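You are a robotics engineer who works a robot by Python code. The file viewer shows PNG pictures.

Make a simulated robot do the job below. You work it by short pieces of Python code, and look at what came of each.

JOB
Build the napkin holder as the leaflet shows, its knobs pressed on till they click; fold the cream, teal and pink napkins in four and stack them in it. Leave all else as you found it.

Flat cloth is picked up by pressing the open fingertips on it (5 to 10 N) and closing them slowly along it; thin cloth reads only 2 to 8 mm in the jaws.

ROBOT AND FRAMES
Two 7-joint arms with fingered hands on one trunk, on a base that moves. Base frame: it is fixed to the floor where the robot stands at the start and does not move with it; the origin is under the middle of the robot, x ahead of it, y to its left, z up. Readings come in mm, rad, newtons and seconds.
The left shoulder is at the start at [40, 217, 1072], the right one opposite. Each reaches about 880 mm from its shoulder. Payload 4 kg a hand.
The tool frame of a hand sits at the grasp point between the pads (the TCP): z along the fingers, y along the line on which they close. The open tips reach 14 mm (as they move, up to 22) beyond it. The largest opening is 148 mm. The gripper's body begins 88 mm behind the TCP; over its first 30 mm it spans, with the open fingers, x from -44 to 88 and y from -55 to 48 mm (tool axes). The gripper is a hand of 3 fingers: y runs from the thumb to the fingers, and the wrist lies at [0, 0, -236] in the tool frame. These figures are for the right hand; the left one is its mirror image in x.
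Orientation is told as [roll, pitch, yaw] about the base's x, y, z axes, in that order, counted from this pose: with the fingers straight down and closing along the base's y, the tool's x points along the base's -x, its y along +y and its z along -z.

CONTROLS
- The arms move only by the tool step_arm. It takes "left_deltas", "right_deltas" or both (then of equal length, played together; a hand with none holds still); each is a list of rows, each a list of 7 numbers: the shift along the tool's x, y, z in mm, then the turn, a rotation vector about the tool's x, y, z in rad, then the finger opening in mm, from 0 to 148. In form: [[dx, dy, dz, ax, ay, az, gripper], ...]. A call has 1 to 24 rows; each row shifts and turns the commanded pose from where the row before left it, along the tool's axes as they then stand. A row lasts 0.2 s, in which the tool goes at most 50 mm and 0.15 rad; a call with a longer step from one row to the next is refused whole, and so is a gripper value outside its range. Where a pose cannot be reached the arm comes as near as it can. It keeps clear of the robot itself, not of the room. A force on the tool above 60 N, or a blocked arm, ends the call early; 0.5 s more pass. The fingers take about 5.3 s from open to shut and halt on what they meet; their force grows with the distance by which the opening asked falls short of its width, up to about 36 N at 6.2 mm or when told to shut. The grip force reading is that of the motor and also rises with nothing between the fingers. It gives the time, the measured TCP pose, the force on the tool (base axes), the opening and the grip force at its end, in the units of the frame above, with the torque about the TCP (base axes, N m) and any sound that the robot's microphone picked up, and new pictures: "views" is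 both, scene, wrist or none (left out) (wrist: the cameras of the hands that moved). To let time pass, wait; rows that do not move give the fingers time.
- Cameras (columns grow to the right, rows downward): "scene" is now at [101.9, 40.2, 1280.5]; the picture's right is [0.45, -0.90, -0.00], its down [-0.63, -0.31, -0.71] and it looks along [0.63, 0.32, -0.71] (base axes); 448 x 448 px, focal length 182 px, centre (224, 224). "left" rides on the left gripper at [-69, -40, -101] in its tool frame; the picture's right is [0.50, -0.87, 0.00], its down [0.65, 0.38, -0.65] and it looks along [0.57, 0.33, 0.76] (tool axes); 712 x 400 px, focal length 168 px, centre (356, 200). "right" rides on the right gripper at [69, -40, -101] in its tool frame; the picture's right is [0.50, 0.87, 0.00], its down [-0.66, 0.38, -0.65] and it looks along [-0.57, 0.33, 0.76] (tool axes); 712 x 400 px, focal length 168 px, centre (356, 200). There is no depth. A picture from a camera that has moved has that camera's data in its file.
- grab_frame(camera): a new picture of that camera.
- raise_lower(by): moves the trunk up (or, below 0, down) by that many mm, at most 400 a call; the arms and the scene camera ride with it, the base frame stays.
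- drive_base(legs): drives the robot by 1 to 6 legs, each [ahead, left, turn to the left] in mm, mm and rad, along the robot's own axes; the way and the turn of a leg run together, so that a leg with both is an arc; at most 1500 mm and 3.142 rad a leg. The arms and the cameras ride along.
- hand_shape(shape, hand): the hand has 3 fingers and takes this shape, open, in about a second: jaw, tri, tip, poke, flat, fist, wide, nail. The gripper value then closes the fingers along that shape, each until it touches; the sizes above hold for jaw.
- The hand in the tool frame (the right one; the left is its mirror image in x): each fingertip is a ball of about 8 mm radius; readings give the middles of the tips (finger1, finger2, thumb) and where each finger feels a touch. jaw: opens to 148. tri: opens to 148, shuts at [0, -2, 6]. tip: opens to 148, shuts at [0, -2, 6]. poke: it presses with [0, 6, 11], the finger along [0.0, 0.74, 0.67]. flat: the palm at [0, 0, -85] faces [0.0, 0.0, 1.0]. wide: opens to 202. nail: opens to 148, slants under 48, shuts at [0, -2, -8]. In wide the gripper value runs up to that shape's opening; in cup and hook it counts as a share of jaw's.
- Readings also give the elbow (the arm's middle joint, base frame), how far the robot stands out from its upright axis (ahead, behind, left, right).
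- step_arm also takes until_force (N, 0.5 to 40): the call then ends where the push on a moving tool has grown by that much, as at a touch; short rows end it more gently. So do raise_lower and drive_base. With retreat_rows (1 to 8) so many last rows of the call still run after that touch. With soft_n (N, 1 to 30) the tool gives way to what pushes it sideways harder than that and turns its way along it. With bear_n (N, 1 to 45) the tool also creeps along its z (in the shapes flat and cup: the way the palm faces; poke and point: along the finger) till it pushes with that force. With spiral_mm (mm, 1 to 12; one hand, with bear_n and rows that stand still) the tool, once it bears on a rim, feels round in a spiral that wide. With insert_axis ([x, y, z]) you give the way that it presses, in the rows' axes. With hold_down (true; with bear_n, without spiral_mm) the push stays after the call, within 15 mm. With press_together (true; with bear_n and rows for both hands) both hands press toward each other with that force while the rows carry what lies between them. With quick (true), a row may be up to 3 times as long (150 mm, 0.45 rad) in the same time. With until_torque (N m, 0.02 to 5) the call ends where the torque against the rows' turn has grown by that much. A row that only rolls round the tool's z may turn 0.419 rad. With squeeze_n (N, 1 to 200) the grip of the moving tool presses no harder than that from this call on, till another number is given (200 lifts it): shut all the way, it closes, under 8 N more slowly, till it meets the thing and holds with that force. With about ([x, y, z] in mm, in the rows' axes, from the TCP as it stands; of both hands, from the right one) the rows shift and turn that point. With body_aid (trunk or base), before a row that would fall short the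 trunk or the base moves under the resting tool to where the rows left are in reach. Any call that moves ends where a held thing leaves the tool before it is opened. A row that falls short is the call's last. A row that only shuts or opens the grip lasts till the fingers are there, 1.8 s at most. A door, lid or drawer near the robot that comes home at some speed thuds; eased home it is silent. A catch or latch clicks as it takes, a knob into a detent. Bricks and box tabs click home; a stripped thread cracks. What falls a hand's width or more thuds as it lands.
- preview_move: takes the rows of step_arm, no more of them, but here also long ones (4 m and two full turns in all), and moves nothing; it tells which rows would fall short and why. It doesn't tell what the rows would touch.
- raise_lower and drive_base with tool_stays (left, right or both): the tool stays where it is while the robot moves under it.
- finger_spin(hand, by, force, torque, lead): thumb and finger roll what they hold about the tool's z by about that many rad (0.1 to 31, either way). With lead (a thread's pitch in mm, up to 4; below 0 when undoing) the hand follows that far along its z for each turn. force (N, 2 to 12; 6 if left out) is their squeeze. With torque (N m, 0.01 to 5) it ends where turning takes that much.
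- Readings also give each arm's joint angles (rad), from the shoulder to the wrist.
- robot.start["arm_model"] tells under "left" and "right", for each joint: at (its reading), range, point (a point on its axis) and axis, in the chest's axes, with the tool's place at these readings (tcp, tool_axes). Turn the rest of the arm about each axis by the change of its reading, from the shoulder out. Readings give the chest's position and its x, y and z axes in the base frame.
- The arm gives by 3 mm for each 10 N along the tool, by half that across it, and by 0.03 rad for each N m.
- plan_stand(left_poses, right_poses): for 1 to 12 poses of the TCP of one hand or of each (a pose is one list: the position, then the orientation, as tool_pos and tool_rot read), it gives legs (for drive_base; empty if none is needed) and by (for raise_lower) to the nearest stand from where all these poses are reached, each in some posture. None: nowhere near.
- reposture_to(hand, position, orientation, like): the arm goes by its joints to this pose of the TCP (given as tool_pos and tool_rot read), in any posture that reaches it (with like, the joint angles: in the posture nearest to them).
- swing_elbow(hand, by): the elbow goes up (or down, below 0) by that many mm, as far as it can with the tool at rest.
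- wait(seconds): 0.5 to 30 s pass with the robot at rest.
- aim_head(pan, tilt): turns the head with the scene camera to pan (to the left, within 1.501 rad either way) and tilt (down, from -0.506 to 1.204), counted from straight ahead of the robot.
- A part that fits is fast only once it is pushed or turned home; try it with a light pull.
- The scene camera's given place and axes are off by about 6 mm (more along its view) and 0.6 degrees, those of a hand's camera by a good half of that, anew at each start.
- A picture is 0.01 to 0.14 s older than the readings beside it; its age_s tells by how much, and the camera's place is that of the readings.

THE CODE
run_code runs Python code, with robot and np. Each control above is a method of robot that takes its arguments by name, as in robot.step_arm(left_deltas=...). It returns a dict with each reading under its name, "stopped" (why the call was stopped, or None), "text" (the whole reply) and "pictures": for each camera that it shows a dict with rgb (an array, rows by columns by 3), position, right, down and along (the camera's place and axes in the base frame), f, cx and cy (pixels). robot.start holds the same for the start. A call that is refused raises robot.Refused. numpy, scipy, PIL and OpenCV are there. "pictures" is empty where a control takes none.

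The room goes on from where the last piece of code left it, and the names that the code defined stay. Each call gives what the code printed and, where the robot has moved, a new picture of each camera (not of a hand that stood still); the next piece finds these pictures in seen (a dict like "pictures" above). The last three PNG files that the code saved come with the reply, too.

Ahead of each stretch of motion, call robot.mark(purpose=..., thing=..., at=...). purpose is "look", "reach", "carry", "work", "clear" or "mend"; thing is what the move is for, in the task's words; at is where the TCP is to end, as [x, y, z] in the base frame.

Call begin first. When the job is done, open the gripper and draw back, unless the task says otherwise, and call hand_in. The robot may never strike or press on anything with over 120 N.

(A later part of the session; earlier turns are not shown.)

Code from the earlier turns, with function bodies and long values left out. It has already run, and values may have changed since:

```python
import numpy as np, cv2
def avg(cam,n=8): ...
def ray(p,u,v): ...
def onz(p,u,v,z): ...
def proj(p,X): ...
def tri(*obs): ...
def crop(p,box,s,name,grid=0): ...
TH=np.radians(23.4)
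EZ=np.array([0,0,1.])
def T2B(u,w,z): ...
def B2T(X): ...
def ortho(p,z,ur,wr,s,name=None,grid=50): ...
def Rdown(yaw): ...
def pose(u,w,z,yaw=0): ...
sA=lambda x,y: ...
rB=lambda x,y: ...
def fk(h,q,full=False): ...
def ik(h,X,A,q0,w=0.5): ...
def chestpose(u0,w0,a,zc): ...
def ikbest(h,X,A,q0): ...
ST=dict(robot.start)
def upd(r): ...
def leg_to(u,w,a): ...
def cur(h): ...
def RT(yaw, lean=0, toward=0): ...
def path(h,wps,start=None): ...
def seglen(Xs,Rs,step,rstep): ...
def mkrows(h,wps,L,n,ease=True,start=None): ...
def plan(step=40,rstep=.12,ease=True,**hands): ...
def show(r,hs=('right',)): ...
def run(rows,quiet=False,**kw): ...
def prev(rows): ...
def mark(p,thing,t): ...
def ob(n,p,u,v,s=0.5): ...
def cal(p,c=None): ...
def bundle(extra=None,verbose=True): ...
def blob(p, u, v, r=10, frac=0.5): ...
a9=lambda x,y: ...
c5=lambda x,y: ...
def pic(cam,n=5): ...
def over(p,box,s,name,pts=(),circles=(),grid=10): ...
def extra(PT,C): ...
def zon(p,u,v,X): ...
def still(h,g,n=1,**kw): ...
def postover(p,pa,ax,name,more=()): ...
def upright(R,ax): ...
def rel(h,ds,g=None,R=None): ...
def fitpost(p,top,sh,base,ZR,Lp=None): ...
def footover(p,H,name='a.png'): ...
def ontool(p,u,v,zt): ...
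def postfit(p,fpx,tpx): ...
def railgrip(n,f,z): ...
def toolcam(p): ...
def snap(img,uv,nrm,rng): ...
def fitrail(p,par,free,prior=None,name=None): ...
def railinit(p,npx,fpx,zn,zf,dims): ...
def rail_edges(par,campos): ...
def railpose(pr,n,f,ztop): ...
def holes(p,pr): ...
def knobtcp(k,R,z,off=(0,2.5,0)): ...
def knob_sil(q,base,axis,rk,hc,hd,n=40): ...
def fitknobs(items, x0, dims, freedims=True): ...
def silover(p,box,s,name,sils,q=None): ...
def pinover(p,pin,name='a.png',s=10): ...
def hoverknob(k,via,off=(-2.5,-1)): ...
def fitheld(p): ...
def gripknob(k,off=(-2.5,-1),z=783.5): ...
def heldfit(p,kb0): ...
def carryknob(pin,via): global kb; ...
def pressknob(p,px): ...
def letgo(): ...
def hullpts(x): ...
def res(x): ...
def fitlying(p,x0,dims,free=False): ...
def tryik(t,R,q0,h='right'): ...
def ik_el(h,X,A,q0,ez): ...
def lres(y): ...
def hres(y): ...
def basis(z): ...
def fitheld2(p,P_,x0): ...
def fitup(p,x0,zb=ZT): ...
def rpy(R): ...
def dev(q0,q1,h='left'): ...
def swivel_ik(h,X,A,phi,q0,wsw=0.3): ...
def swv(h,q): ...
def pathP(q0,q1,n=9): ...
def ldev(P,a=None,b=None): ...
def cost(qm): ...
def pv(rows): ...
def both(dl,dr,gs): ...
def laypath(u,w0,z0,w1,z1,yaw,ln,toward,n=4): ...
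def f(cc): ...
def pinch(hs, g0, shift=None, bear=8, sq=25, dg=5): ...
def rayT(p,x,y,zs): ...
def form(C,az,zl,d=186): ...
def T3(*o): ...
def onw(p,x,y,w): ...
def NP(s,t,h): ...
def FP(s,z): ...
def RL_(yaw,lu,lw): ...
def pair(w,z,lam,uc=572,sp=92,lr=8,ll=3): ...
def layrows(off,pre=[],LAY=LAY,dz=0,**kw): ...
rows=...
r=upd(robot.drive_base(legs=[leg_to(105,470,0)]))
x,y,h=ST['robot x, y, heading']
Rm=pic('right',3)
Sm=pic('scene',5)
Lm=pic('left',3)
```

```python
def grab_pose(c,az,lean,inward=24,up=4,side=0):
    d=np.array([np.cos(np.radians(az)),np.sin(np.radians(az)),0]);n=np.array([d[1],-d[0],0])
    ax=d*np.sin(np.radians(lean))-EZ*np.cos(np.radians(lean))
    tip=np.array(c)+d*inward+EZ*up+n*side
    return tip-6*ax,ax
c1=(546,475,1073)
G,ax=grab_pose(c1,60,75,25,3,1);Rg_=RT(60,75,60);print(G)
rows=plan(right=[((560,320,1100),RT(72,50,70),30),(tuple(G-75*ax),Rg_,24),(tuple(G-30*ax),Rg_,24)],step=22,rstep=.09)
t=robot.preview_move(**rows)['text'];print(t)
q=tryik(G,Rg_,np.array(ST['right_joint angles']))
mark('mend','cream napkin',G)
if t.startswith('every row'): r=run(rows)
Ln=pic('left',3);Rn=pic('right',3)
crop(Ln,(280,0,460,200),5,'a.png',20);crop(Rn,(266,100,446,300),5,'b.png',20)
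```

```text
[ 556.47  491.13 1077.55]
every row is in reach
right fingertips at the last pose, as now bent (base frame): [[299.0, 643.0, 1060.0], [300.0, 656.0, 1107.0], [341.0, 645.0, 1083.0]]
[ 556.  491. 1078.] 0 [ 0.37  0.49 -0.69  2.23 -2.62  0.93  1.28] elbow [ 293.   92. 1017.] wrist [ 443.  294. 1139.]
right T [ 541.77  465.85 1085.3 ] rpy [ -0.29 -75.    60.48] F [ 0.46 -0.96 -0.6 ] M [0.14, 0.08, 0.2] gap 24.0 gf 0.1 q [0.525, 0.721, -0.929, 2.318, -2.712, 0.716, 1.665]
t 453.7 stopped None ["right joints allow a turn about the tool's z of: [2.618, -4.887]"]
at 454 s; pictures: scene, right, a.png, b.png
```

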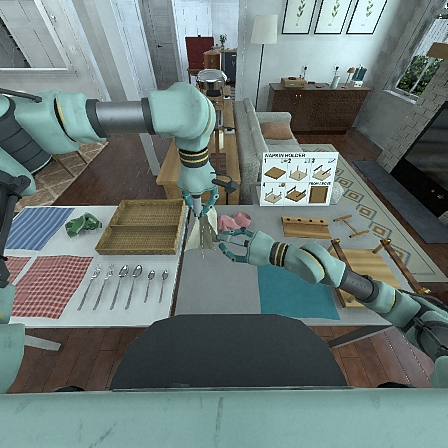

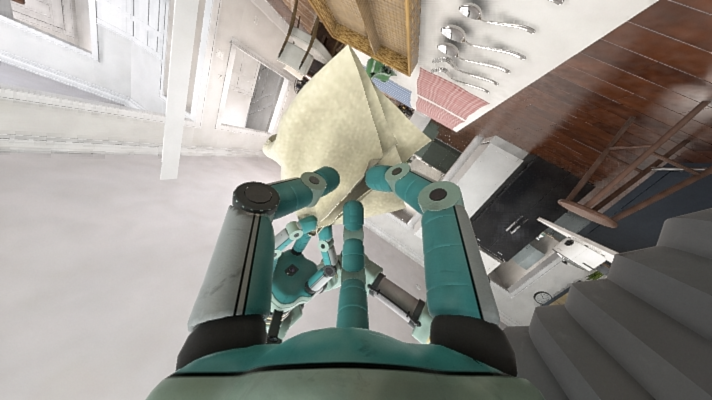

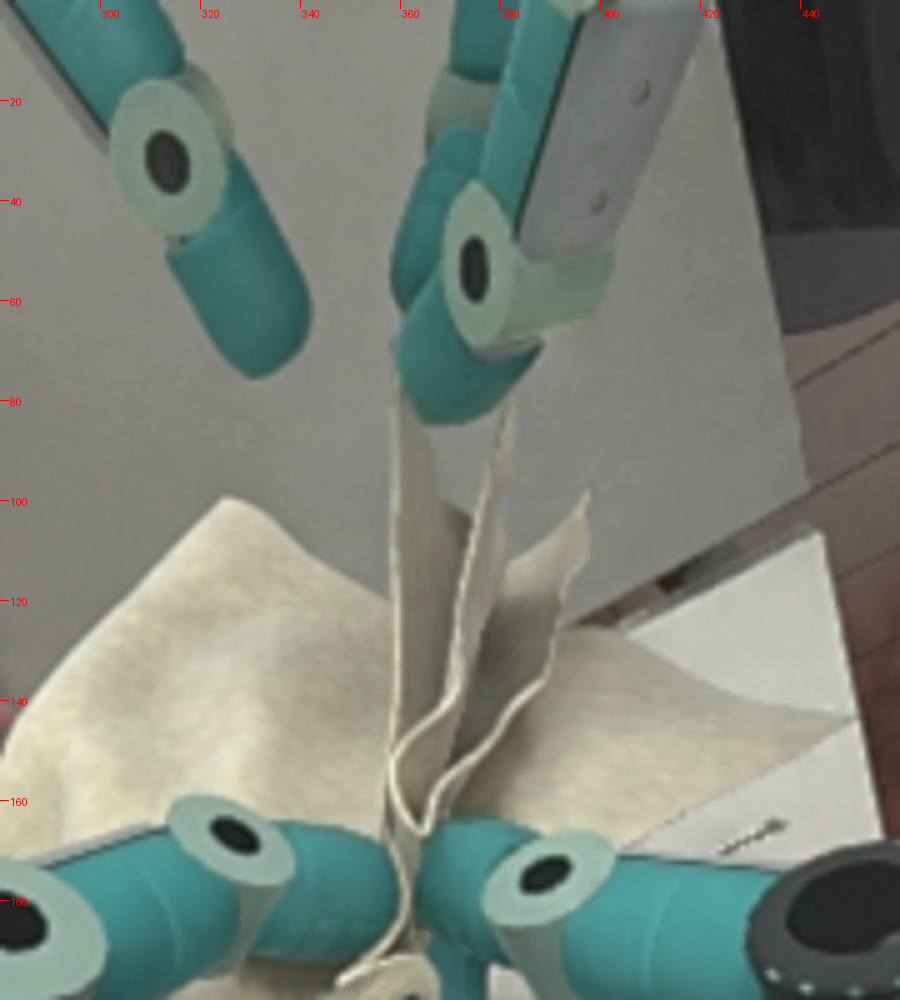

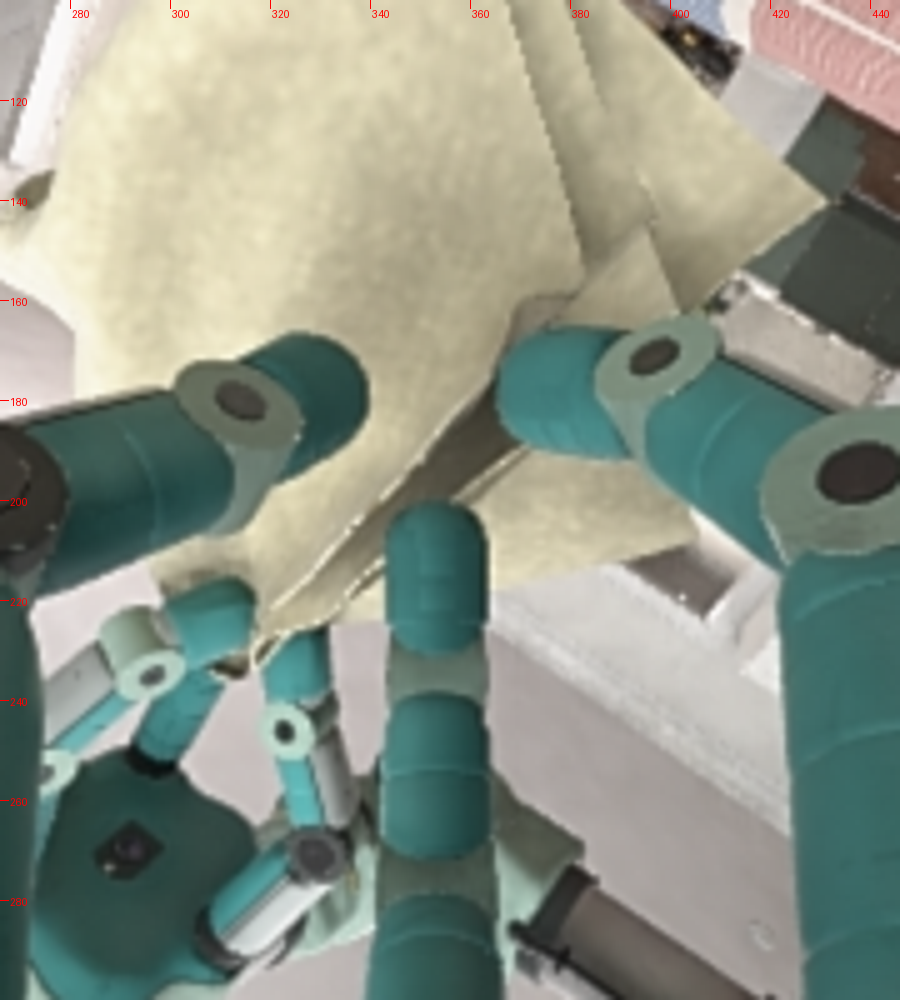

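```python
n_=np.array([np.sin(np.radians(60)),-np.cos(np.radians(60)),0])
r=run(plan(right=[(tuple(G-28*ax-3*n_),Rg_,24),(tuple(G-2.5*n_),Rg_,24)],step=6),quiet=True)
Ln=pic('left',1);crop(Ln,(280,0,460,200),5,'a.png',20)
r=run(rel('right',[tuple(1.5*n_)]*2,g=10),quiet=True,squeeze_n=25);r=still('right',0,2);print(ST['right_fingertips'])
Ln=pic('left',3);Rn=pic('right',3)
crop(Ln,(280,0,460,200),5,'c.png',20);crop(Rn,(266,100,446,300),5,'b.png',20)
```

```text
right T [ 557.04  490.3  1077.8 ] rpy [ -0.29 -75.    59.91] F [ 0.88  0.27 -0.4 ] M [0.18, 0.05, 0.17] gap 9.0 gf 25.0 q [0.508, 0.609, -0.899, 2.25, -2.726, 0.773, 1.583]
t 457.7 stopped None ['left_mean force: [0.06, -1.24, 0.23]', 'right_mean force: [0.84, 0.82, -0.33]', "right joints allow a turn about the tool's z of: [2.443, -4.887]"]
[[6.3, 4.0, 2.9], [-6.0, 3.8, 2.7], [-0.3, -7.9, 5.1]]
at 458 s; pictures: scene, right, a.png, c.png, b.png
```

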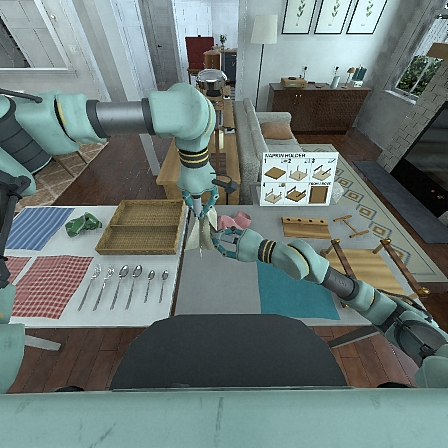

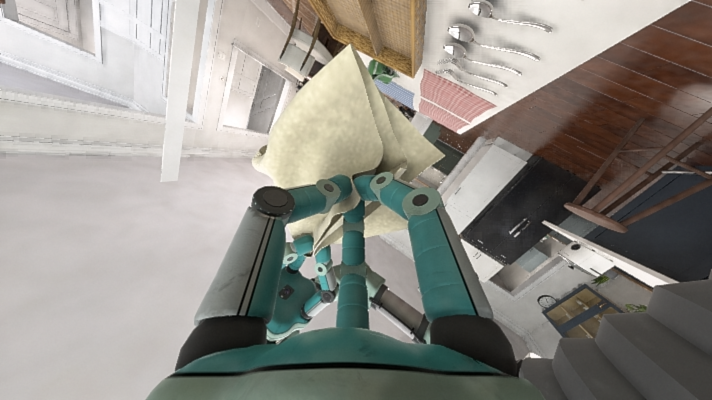

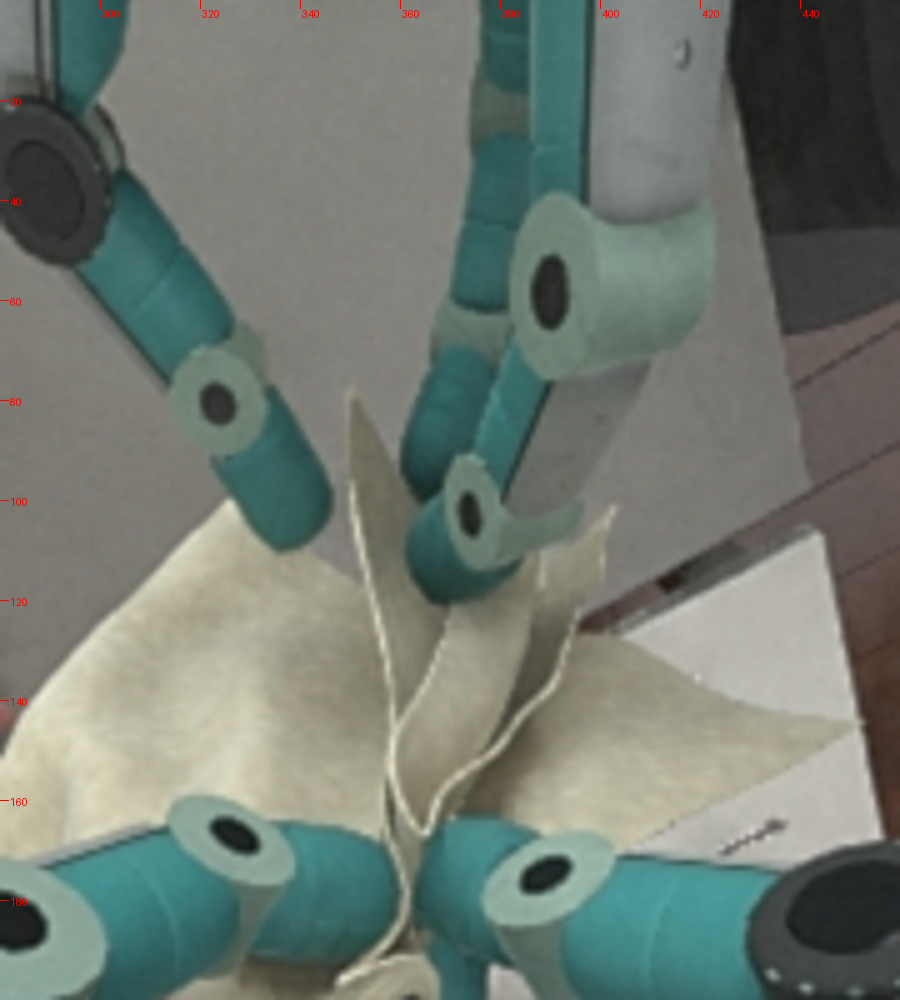

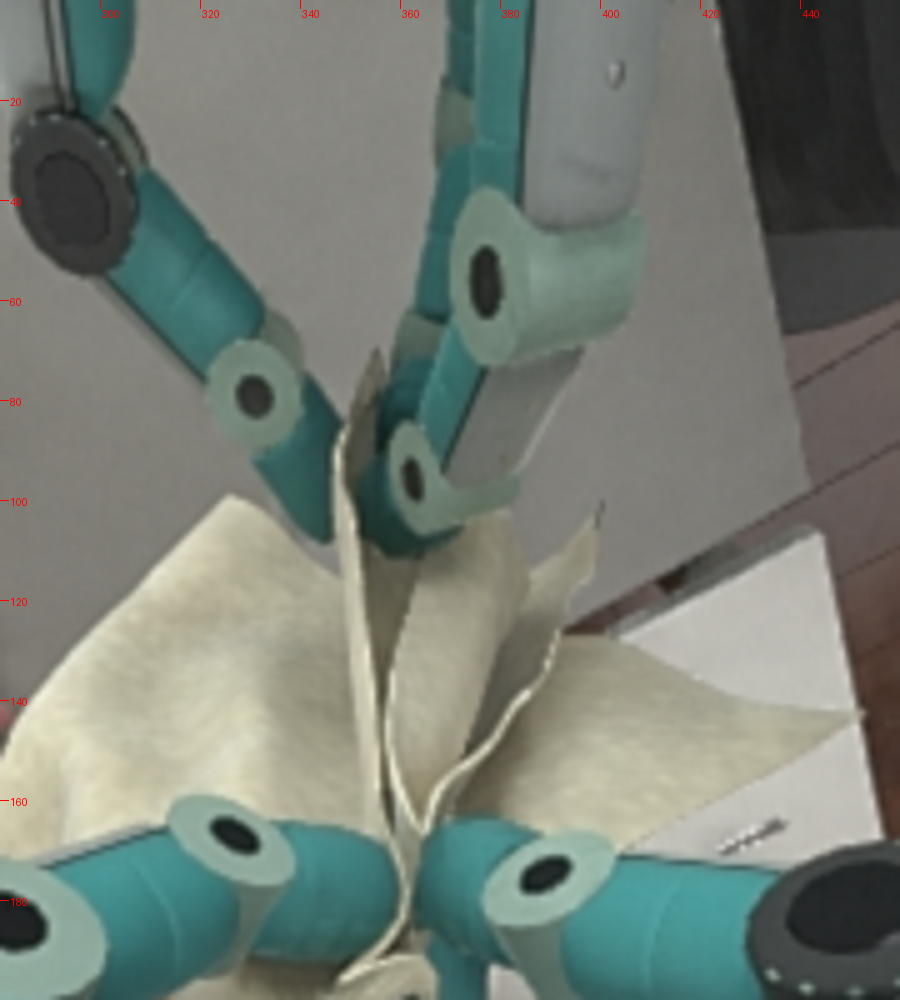

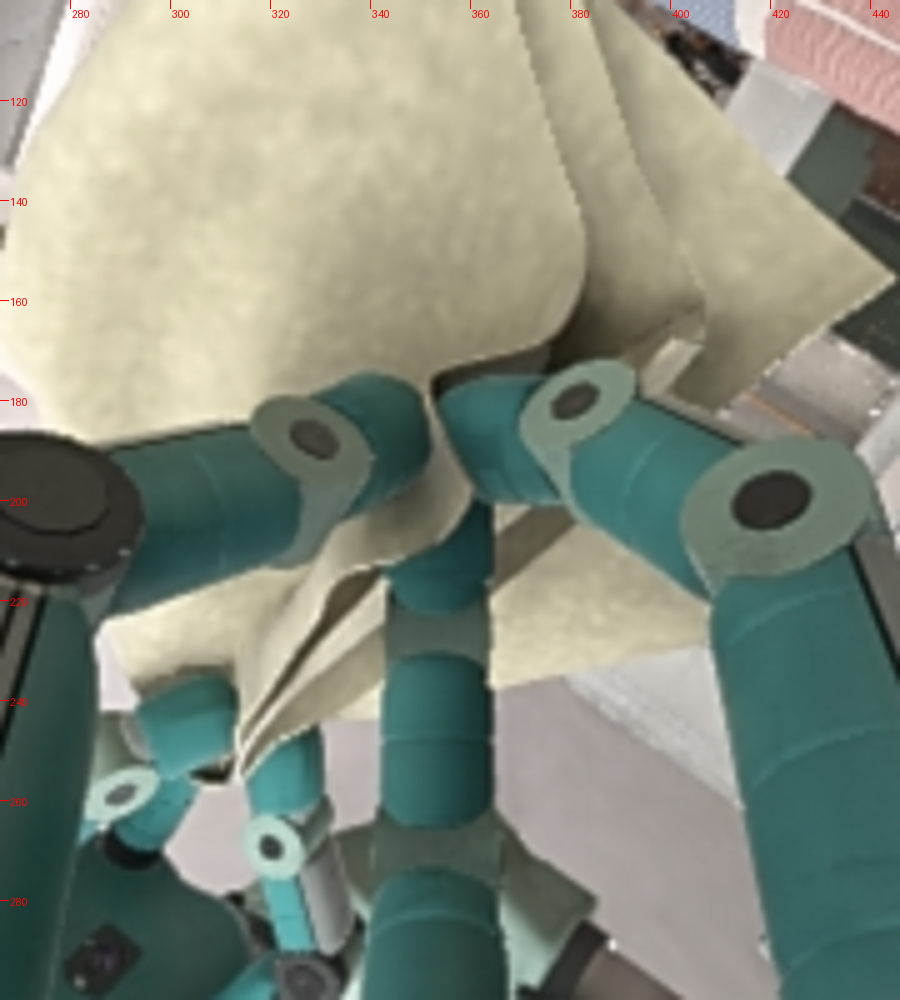

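```python
mark('mend','cream napkin',(560,400,1175))
r=still('left',34,1,quiet=True)
rows=plan(right=[((558,470,1110),RT(66,58,66),0),((560,400,1175),RT(90),0)],
          left=[((578,590,1185),RT(255),40),((560,720,1090),RT(170,25,-90),40)],step=22,rstep=.11)
t=robot.preview_move(**rows)['text'] if len(rows['left_deltas'])<=24 else '';print(len(rows['left_deltas']),t)
for yaw in (90,-90):
  for tgt,ln in [((540,560,930),72),((540,480,930),72),((540,480,930),55)]:
    tryik(tgt,RT(yaw,ln,-90),np.array([.5,.5,-.8,1.6,1.6,-1.1,0 if yaw==90 else 2]),'left')
```

```text
17 every row is in reach
left fingertips at the last pose, as now bent (base frame): [[210.0, 864.0, 1088.0], [253.0, 875.0, 1091.0], [224.0, 903.0, 1074.0]]
right fingertips at the last pose, as now bent (base frame): [[355.0, 582.0, 1172.0], [350.0, 593.0, 1172.0], [363.0, 592.0, 1171.0]]
[540 560 930] 0 [ 0.23  0.37 -0.14  1.52  2.2  -1.81 -2.41] elbow [262. 807. 993.] wrist [ 540.  784. 1003.]
[540 480 930] 0 [ 0.26  0.3  -0.31  1.58  2.04 -1.59 -2.42] elbow [271. 779. 986.] wrist [ 540.  704. 1003.]
[540 480 930] 0 [ 0.43  0.48 -0.64  1.75  1.81 -1.41 -2.13] elbow [ 314.  832. 1027.] wrist [ 540.  673. 1065.]
[540 560 930] 0 [ 0.27  0.5  -0.33  1.52  2.25 -1.59  0.62] elbow [ 267.  844. 1012.] wrist [ 540.  784. 1003.]
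[540 480 930] 0 [ 0.3   0.4  -0.46  1.58  2.08 -1.42  0.65] elbow [ 281.  808. 1000.] wrist [ 540.  704. 1003.]
[540 480 930] 0 [ 0.48  0.53 -0.74  1.75  1.82 -1.3   0.99] elbow [ 323.  847. 1040.] wrist [ 540.  673. 1065.]
at 459 s; pictures: scene, left
```

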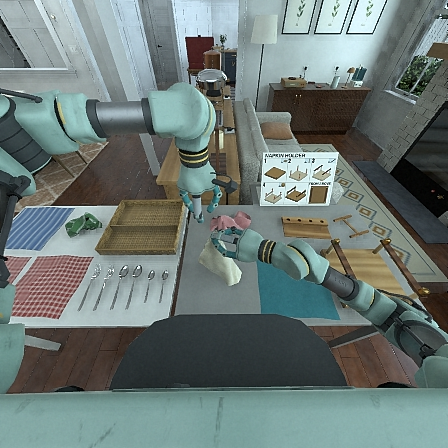

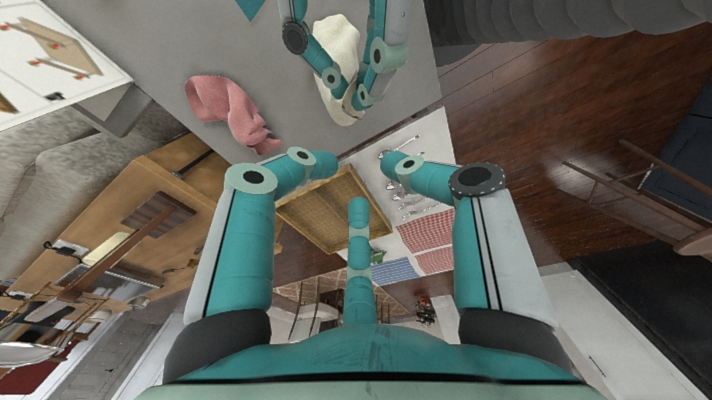

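```python
rows=plan(right=[((558,470,1110),RT(66,58,66),0),((560,400,1178),RT(90),0)],
          left=[((578,590,1180),RT(270,8,-90),40),((560,640,1010),RT(270,55,-90),40)],step=22,rstep=.11)
pv(rows);r=run(rows)
r=upd(robot.wait(seconds=1.0))
Lo=pic('left',3);Ro=pic('right',3);So=pic('scene',7)
crop(So,(200,190,290,290),9,'c.png',10);crop(Lo,(256,60,456,300),4,'a.png',20);crop(Ro,(276,60,436,220),5,'b.png',20)
```

```text
every row is in reach
right T [ 561.03  400.31 1177.1 ] rpy [ 0.    0.   90.22] F [-0.21 -0.24  0.1 ] M [0.05, -0.01, 0.01] gap 9.0 gf 25.0 q [1.775, 0.41, -1.527, 1.838, -2.028, 2.011, 0.764]
left T [ 560.05  642.3  1009.4 ] rpy [ -0.17 -55.   -89.58] F [-0.93 -0.14  1.4 ] M [0.16, -0.02, 0.05] gap 39.4 gf 0.1 q [0.869, 1.038, -1.138, 1.751, 2.41, -1.122, 0.616]
t 466.7 stopped None ["left joints allow a turn about the tool's z of: [4.712, -2.793]", "right joints allow a turn about the tool's z of: [2.793, -3.84]"]
at 469 s; pictures: scene, right, left, c.png, a.png, b.png
```

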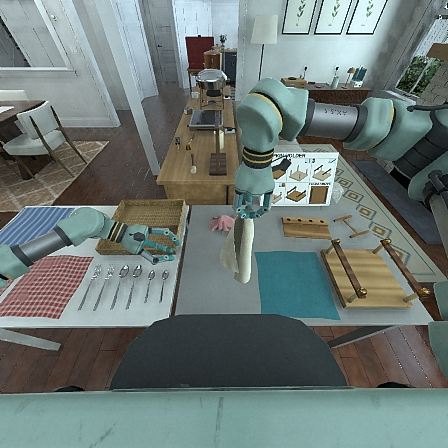

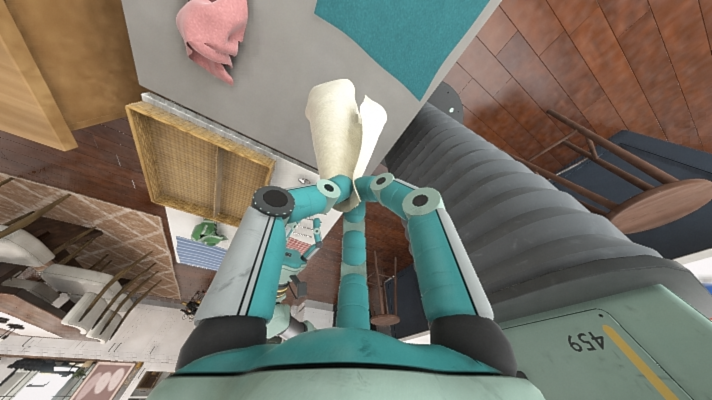

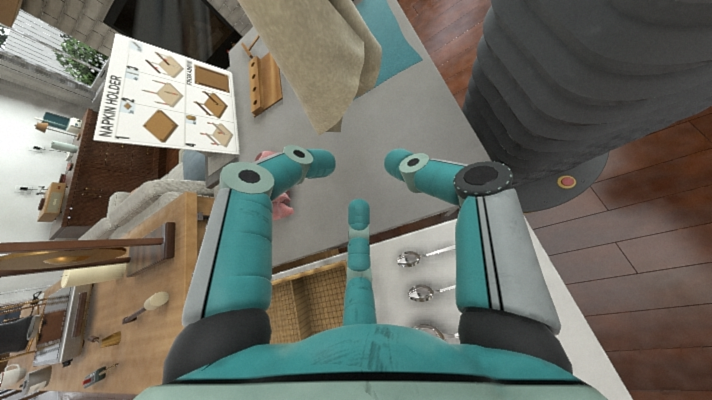

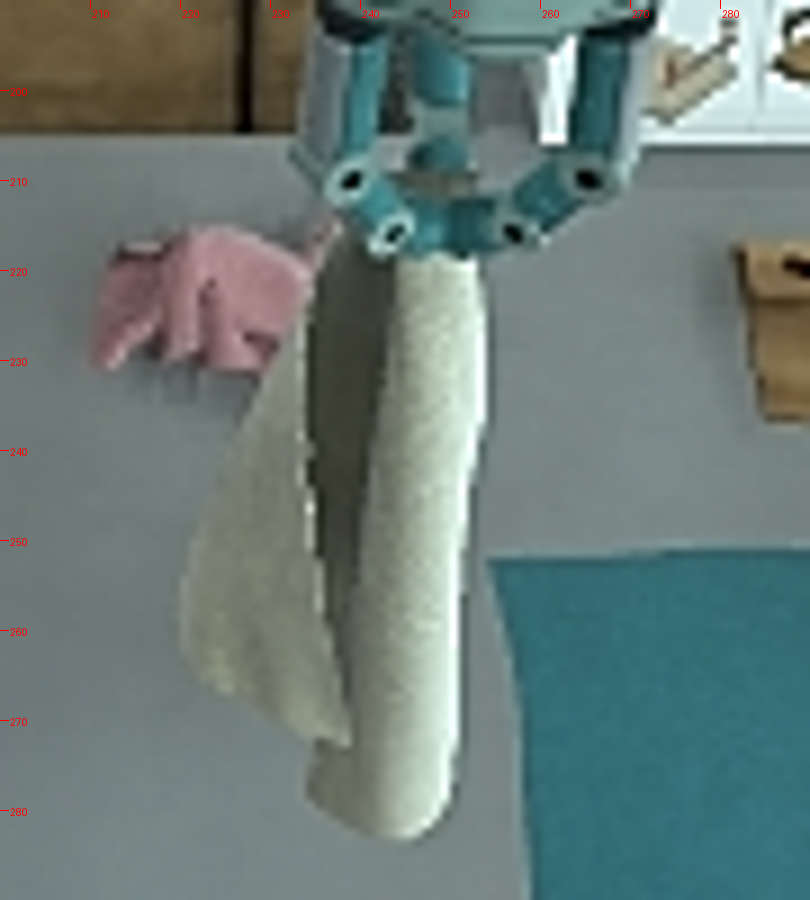

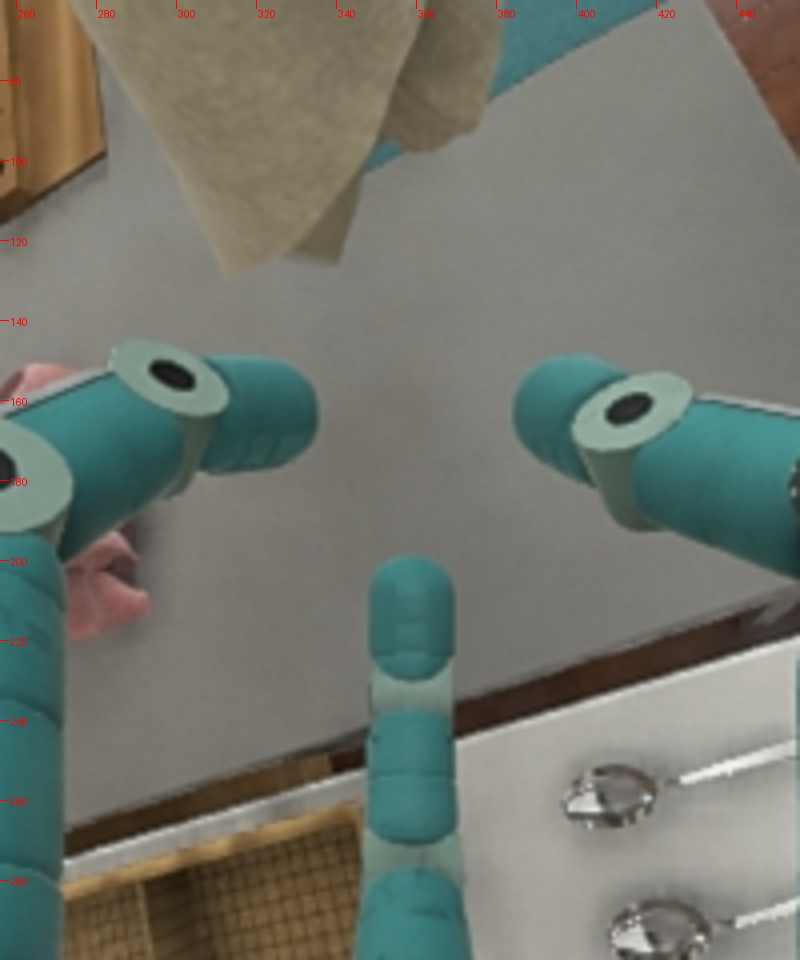

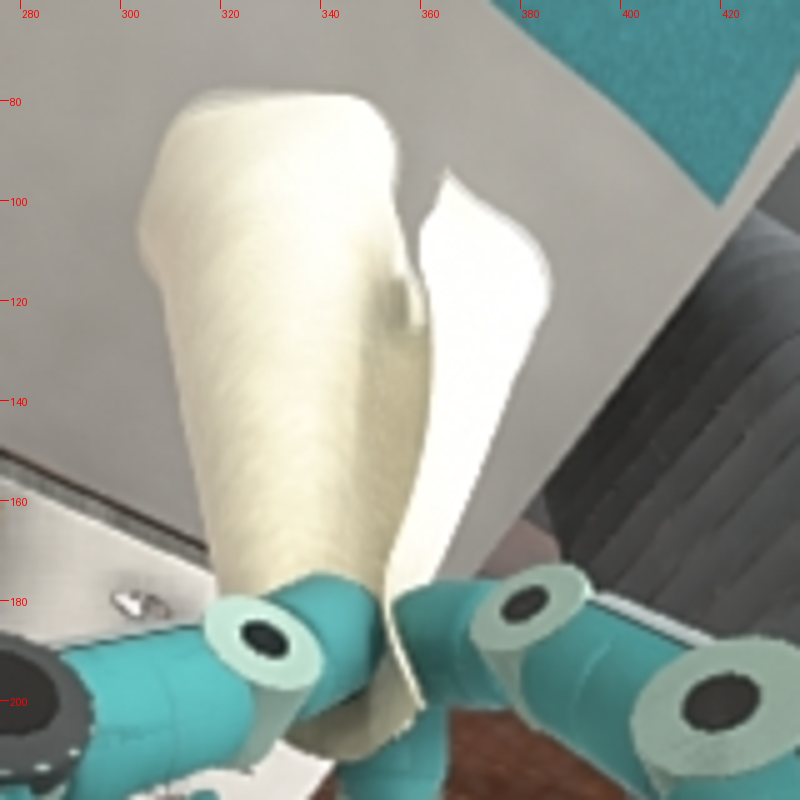

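```python
So=pic('scene',7);Lo=pic('left',5);Ro=pic('right',3)
crop(Lo,(230,0,410,145),5,'a.png',20);crop(So,(200,190,290,290),9,'c.png',10)
zs=[960,930,900,870,840,800]
for nm,p,x,y in [('S c',So,238.5,273),('S left',So,220,260),('S lobe',So,245,283),('L low',Lo,314,130),('L low2',Lo,340,126),('L lobe',Lo,360,98),('L c',Lo,364,55),('R c',Ro,365.5,94),('R lobe',Ro,386,118)]:
    print(nm,[tuple(int(v) for v in a) for a in rayT(p,x,y,zs)])
```

```text
S c [(499, 419, 960), (514, 416, 930), (529, 414, 900), (544, 411, 870), (559, 408, 840), (579, 405, 800)]
S left [(549, 481, 960), (567, 481, 930), (585, 482, 900), (602, 482, 870), (620, 483, 840), (643, 484, 800)]
S lobe [(465, 400, 960), (478, 397, 930), (491, 393, 900), (504, 389, 870), (517, 386, 840), (534, 381, 800)]
L low [(612, 528, 960), (628, 497, 930), (645, 467, 900), (661, 436, 870), (677, 405, 840), (698, 365, 800)]
L low2 [(578, 544, 960), (587, 517, 930), (597, 489, 900), (606, 461, 870), (616, 434, 840), (628, 397, 800)]
L lobe [(545, 525, 960), (548, 494, 930), (551, 462, 900), (554, 431, 870), (557, 400, 840), (561, 358, 800)]
L c [(522, 473, 960), (521, 431, 930), (520, 390, 900), (519, 349, 870), (518, 307, 840), (516, 252, 800)]
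R c [(561, 365, 960), (558, 369, 930), (554, 372, 900), (551, 375, 870), (547, 379, 840), (542, 383, 800)]
R lobe [(511, 378, 960), (503, 382, 930), (495, 387, 900), (486, 391, 870), (478, 396, 840), (467, 402, 800)]
at 469 s; pictures: a.png, c.png
```

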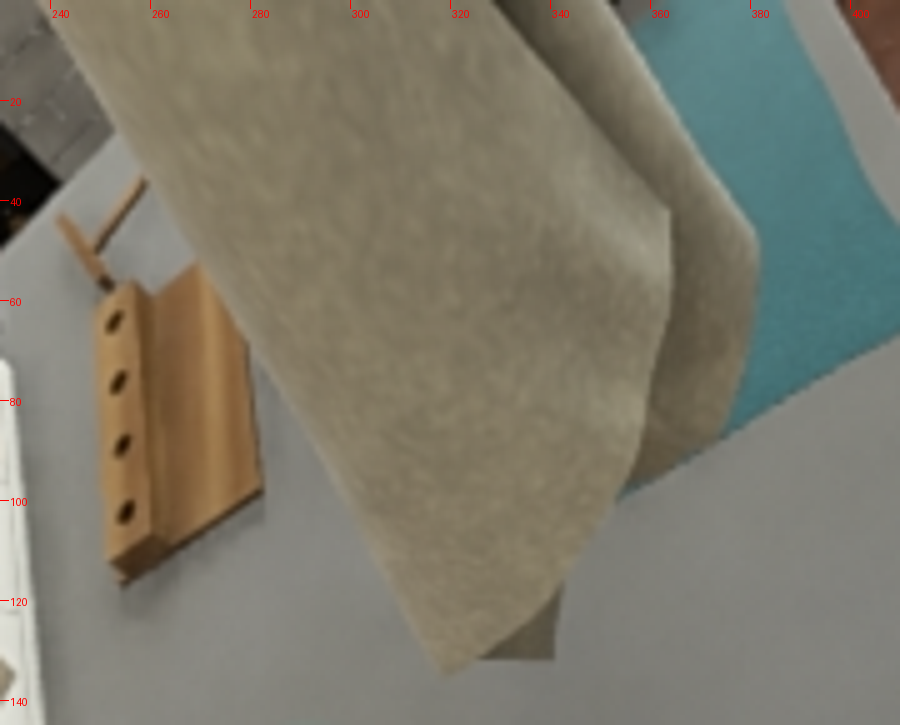

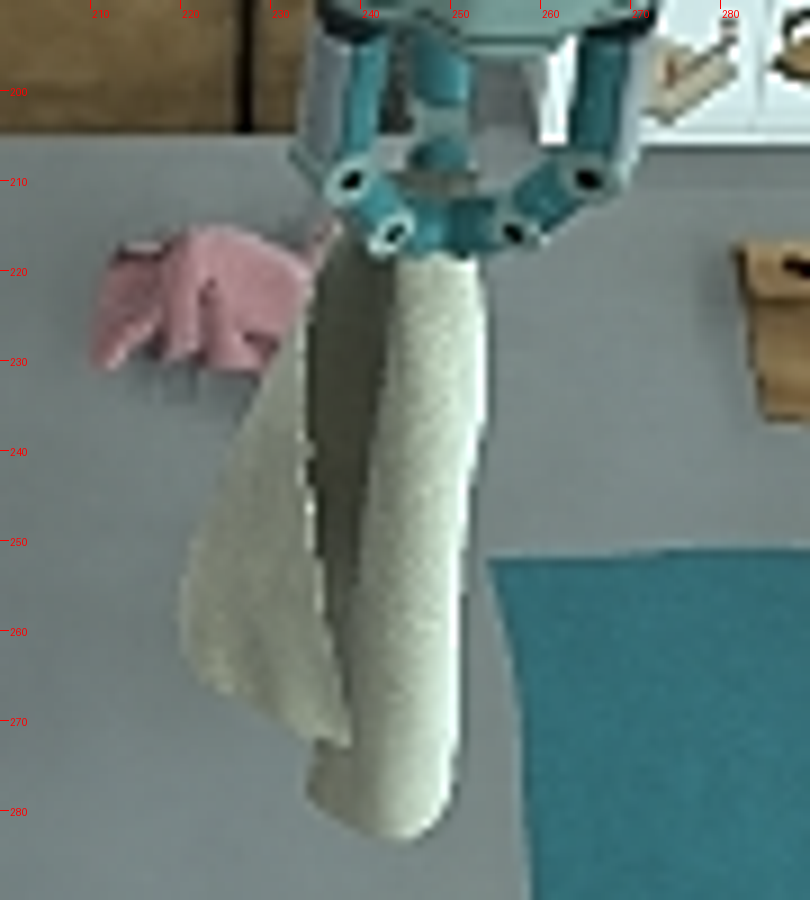

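```python
print(T3((So,238.5,273),(Lo,364,42)),T3((So,220,260),(Lo,319,135)),T3((So,224,267),(Lo,356,95)))
rows=plan(right=[((545,410,1178),RT(-8),0)],left=[((520,540,955),RT(300,70,-60),26)],step=14,rstep=.09)
t=robot.preview_move(**rows)['text'];print(t)
if t.startswith('every row'): r=run(rows)
r=upd(robot.wait(seconds=1.0))
Lp_=pic('left',3);Rp_=pic('right',3);Sp=pic('scene',7)
crop(Sp,(190,190,280,290),9,'c.png',10);crop(Lp_,(256,20,456,260),4,'a.png',20);crop(Rp_,(276,60,436,260),5,'b.png',20)
```

```text
(array([514., 416., 934.]), [0.9, 0.9]) (array([619., 481., 886.]), [22.8, 22.8]) (array([552., 466., 910.]), [2.5, 2.5])
every row is in reach
left fingertips at the last pose, as now bent (base frame): [[283.0, 703.0, 976.0], [270.0, 713.0, 931.0], [251.0, 674.0, 953.0]]
right fingertips at the last pose, as now bent (base frame): [[330.0, 596.0, 1175.0], [341.0, 598.0, 1175.0], [339.0, 585.0, 1175.0]]
right T [ 544.79  410.39 1178.1 ] rpy [-0.11  0.   -7.99] F [ 0.21 -0.53 -0.1 ] M [0.07, 0.07, 0.03] gap 9.0 gf 24.8 q [1.628, 0.367, -1.319, 1.881, -2.265, 2.283, 2.412]
left T [520.12 537.44 955.7 ] rpy [  0.52 -70.07 -60.7 ] F [-2.41  0.72  2.6 ] M [0.16, 0.16, 0.21] gap 25.0 gf 0.0 q [0.262, 0.88, -0.922, 2.094, 1.033, -0.33, 1.4]
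t 474.3 stopped None ["left joints allow a turn about the tool's z of: [6.283, -1.92]", "right joints allow a turn about the tool's z of: [1.047, -5.585]"]
at 475 s; pictures: scene, right, left, c.png, a.png, b.png
```

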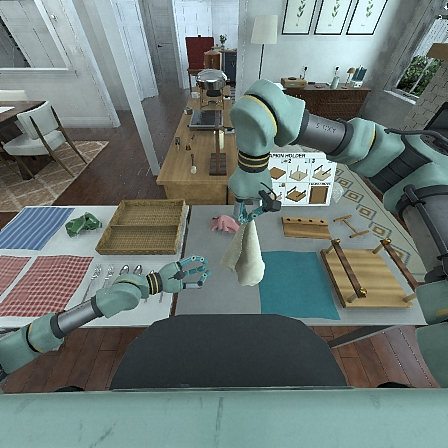

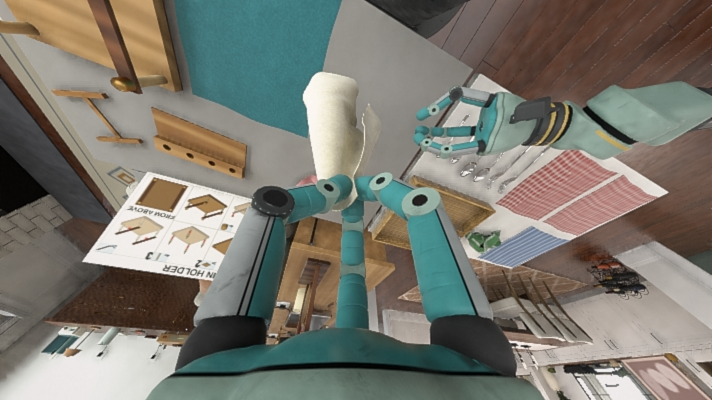

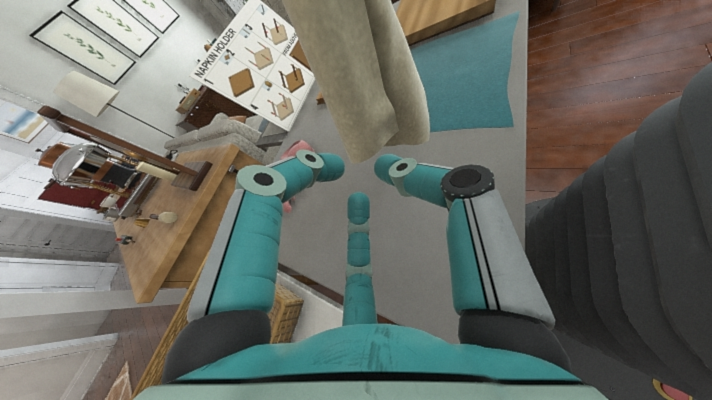

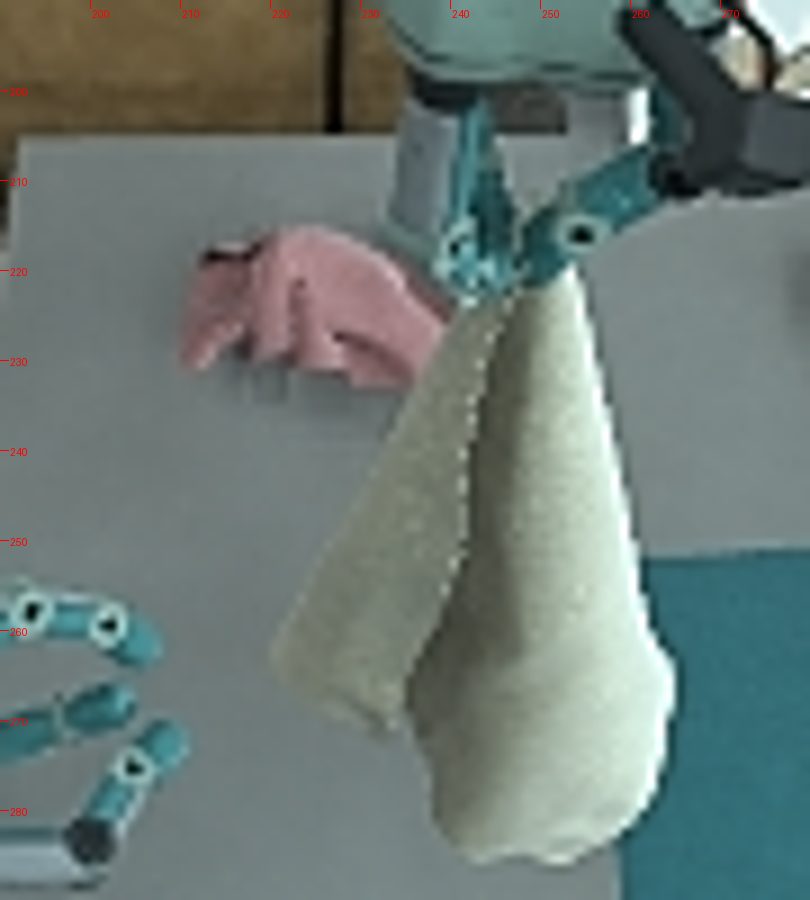

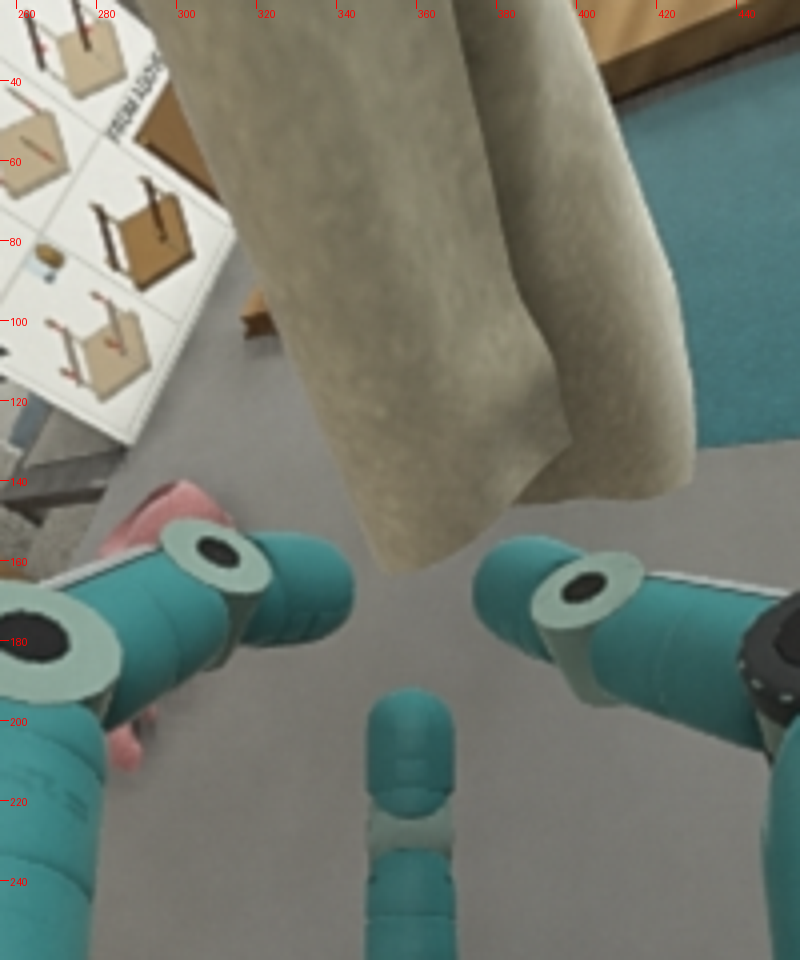

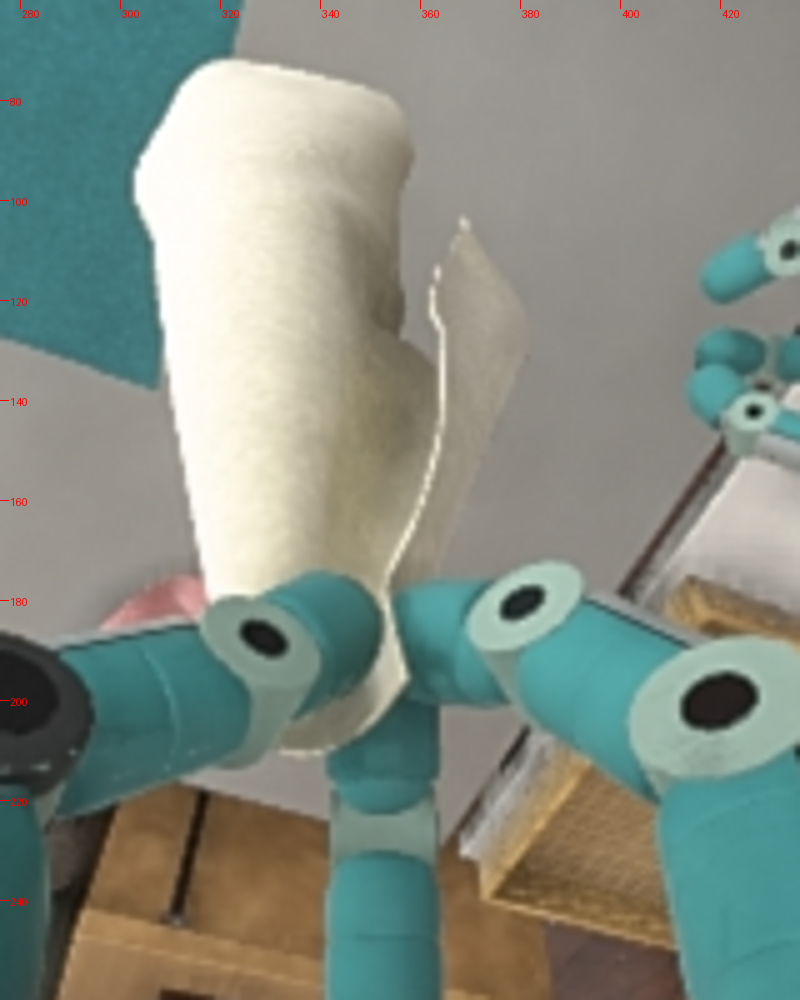

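```python
print('corner',T3((Sp,232,272),(Lp_,398.5,130),(Rp_,369,104)))
print('lower edge',T3((Sp,220.5,263),(Lp_,353,163)),T3((Rp_,381,124),(Lp_,375,150)),T3((Rp_,381,124),(Sp,224,268)))
print('edge up',T3((Sp,241,251),(Lp_,385,90),(Rp_,363,122)),T3((Sp,241.5,240),(Rp_,364,143)))
print('lobe',T3((Sp,235,268),(Rp_,357,90)),T3((Lp_,429,140),(Sp,240,284)))
zs=[960,940,920,900,880]
for nm,p,x,y in [('S c',Sp,232,272),('S left',Sp,220.5,263),('L c',Lp_,398.5,130),('L low',Lp_,353,163),('R c',Rp_,369,104),('R turn',Rp_,381,124)]:
    print(nm,[tuple(int(v) for v in a) for a in rayT(p,x,y,zs)])
```

```text
corner (array([532., 436., 898.]), [1.9, 0.8, 1.3])
lower edge (array([576., 481., 899.]), [3.8, 3.8]) (array([552., 471., 908.]), [2.9, 2.9]) (array([553., 470., 901.]), [4.7, 4.7])
edge up (array([556., 418., 955.]), [29.8, 24.5, 11.6]) (array([ 535.,  417., 1098.]), [1.9, 1.9])
lobe (array([516., 415., 953.]), [14.7, 14.7]) (array([511., 406., 841.]), [1.5, 1.5])
S c [(503, 440, 960), (513, 439, 940), (523, 438, 920), (533, 437, 900), (543, 436, 880)]
S left [(537, 479, 960), (549, 479, 940), (560, 479, 920), (571, 480, 900), (582, 480, 880)]
L c [(500, 498, 960), (510, 478, 940), (521, 458, 920), (531, 438, 900), (541, 418, 880)]
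L low [(529, 523, 960), (546, 509, 940), (563, 496, 920), (580, 482, 900), (596, 468, 880)]
R c [(522, 426, 960), (525, 429, 940), (528, 432, 920), (531, 435, 900), (534, 437, 880)]
R turn [(543, 460, 960), (547, 464, 940), (552, 469, 920), (556, 474, 900), (561, 479, 880)]
at 475 s; pictures: none, as the robot has not moved
```

```python
ql=np.array(ST['left_joint angles'])
for azl,ln in [(5,65),(15,55),(5,50)]:
  for yaw in (185,245,305):
    rows=plan(right=[((610,430,1178),RT(-25),0),((660,450,1178),RT(-42),0),((660,450,1178),RT(-42),0)],
              left=[((530,530,965),RT((300+yaw+azl-5)/2,62,-28),26),((590,478,955),RT(yaw+azl-5,ln,azl),26),((672,482,922),RT(yaw+azl-5,ln,azl),26)],step=25,rstep=.12)
    print(azl,ln,yaw,len(rows['left_deltas']),end=' ');pv(rows)
```

```text
5 65 185 27 every row is in reach
5 65 245 20 every row is in reach
5 65 305 14 every row is in reach
15 55 185 27 every row is in reach
15 55 245 19 every row is in reach
15 55 305 14 every row is in reach
5 50 185 27 every row is in reach
5 50 245 19 every row is in reach
5 50 305 14 every row is in reach
at 475 s; pictures: scene
```

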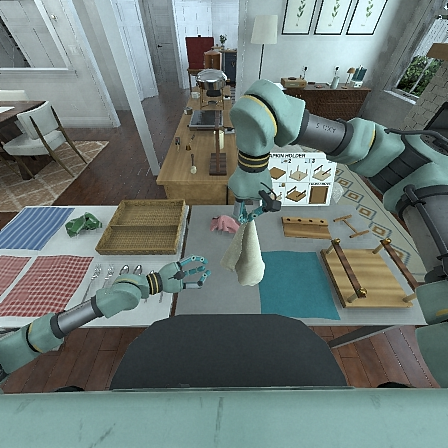

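```python
rows=plan(right=[((610,430,1178),RT(-25),0),((660,450,1178),RT(-42),0),((660,450,1178),RT(-42),0)],
          left=[((525,525,968),RT(280,62,-28),26),((570,480,965),RT(255,62,5),26),((590,468,958),RT(252,62,12),26)],step=16,rstep=.1)
pv(rows);r=run(rows)
r=upd(robot.wait(seconds=1.0))
Lq=pic('left',3);Rq=pic('right',3);Sq=pic('scene',7)
crop(Sq,(180,175,270,275),9,'c.png',10);crop(Lq,(256,20,456,260),4,'a.png',20);crop(Rq,(276,60,456,260),5,'b.png',20)
```

```text
every row is in reach
right T [ 660.68  448.06 1178.2 ] rpy [  0.11  -0.11 -41.79] F [-0.27 -0.87 -0.3 ] M [0.15, 0.01, 0.03] gap 9.0 gf 24.6 q [1.646, 0.162, -1.36, 1.293, -2.386, 2.267, 2.616]
left T [589.83 466.63 957.9 ] rpy [ 58.1   26.13 -93.47] F [-1.33 -1.06  1.8 ] M [-0.11, 0.11, 0.16] gap 25.0 gf 0.1 q [0.286, 0.016, -1.04, 1.92, -0.106, -1.983, 1.196]
t 480.1 stopped None ["left joints allow a turn about the tool's z of: [5.934, -0.175]", "right joints allow a turn about the tool's z of: [0.698, -5.76]"]
at 481 s; pictures: scene, right, left, c.png, a.png, b.png
```

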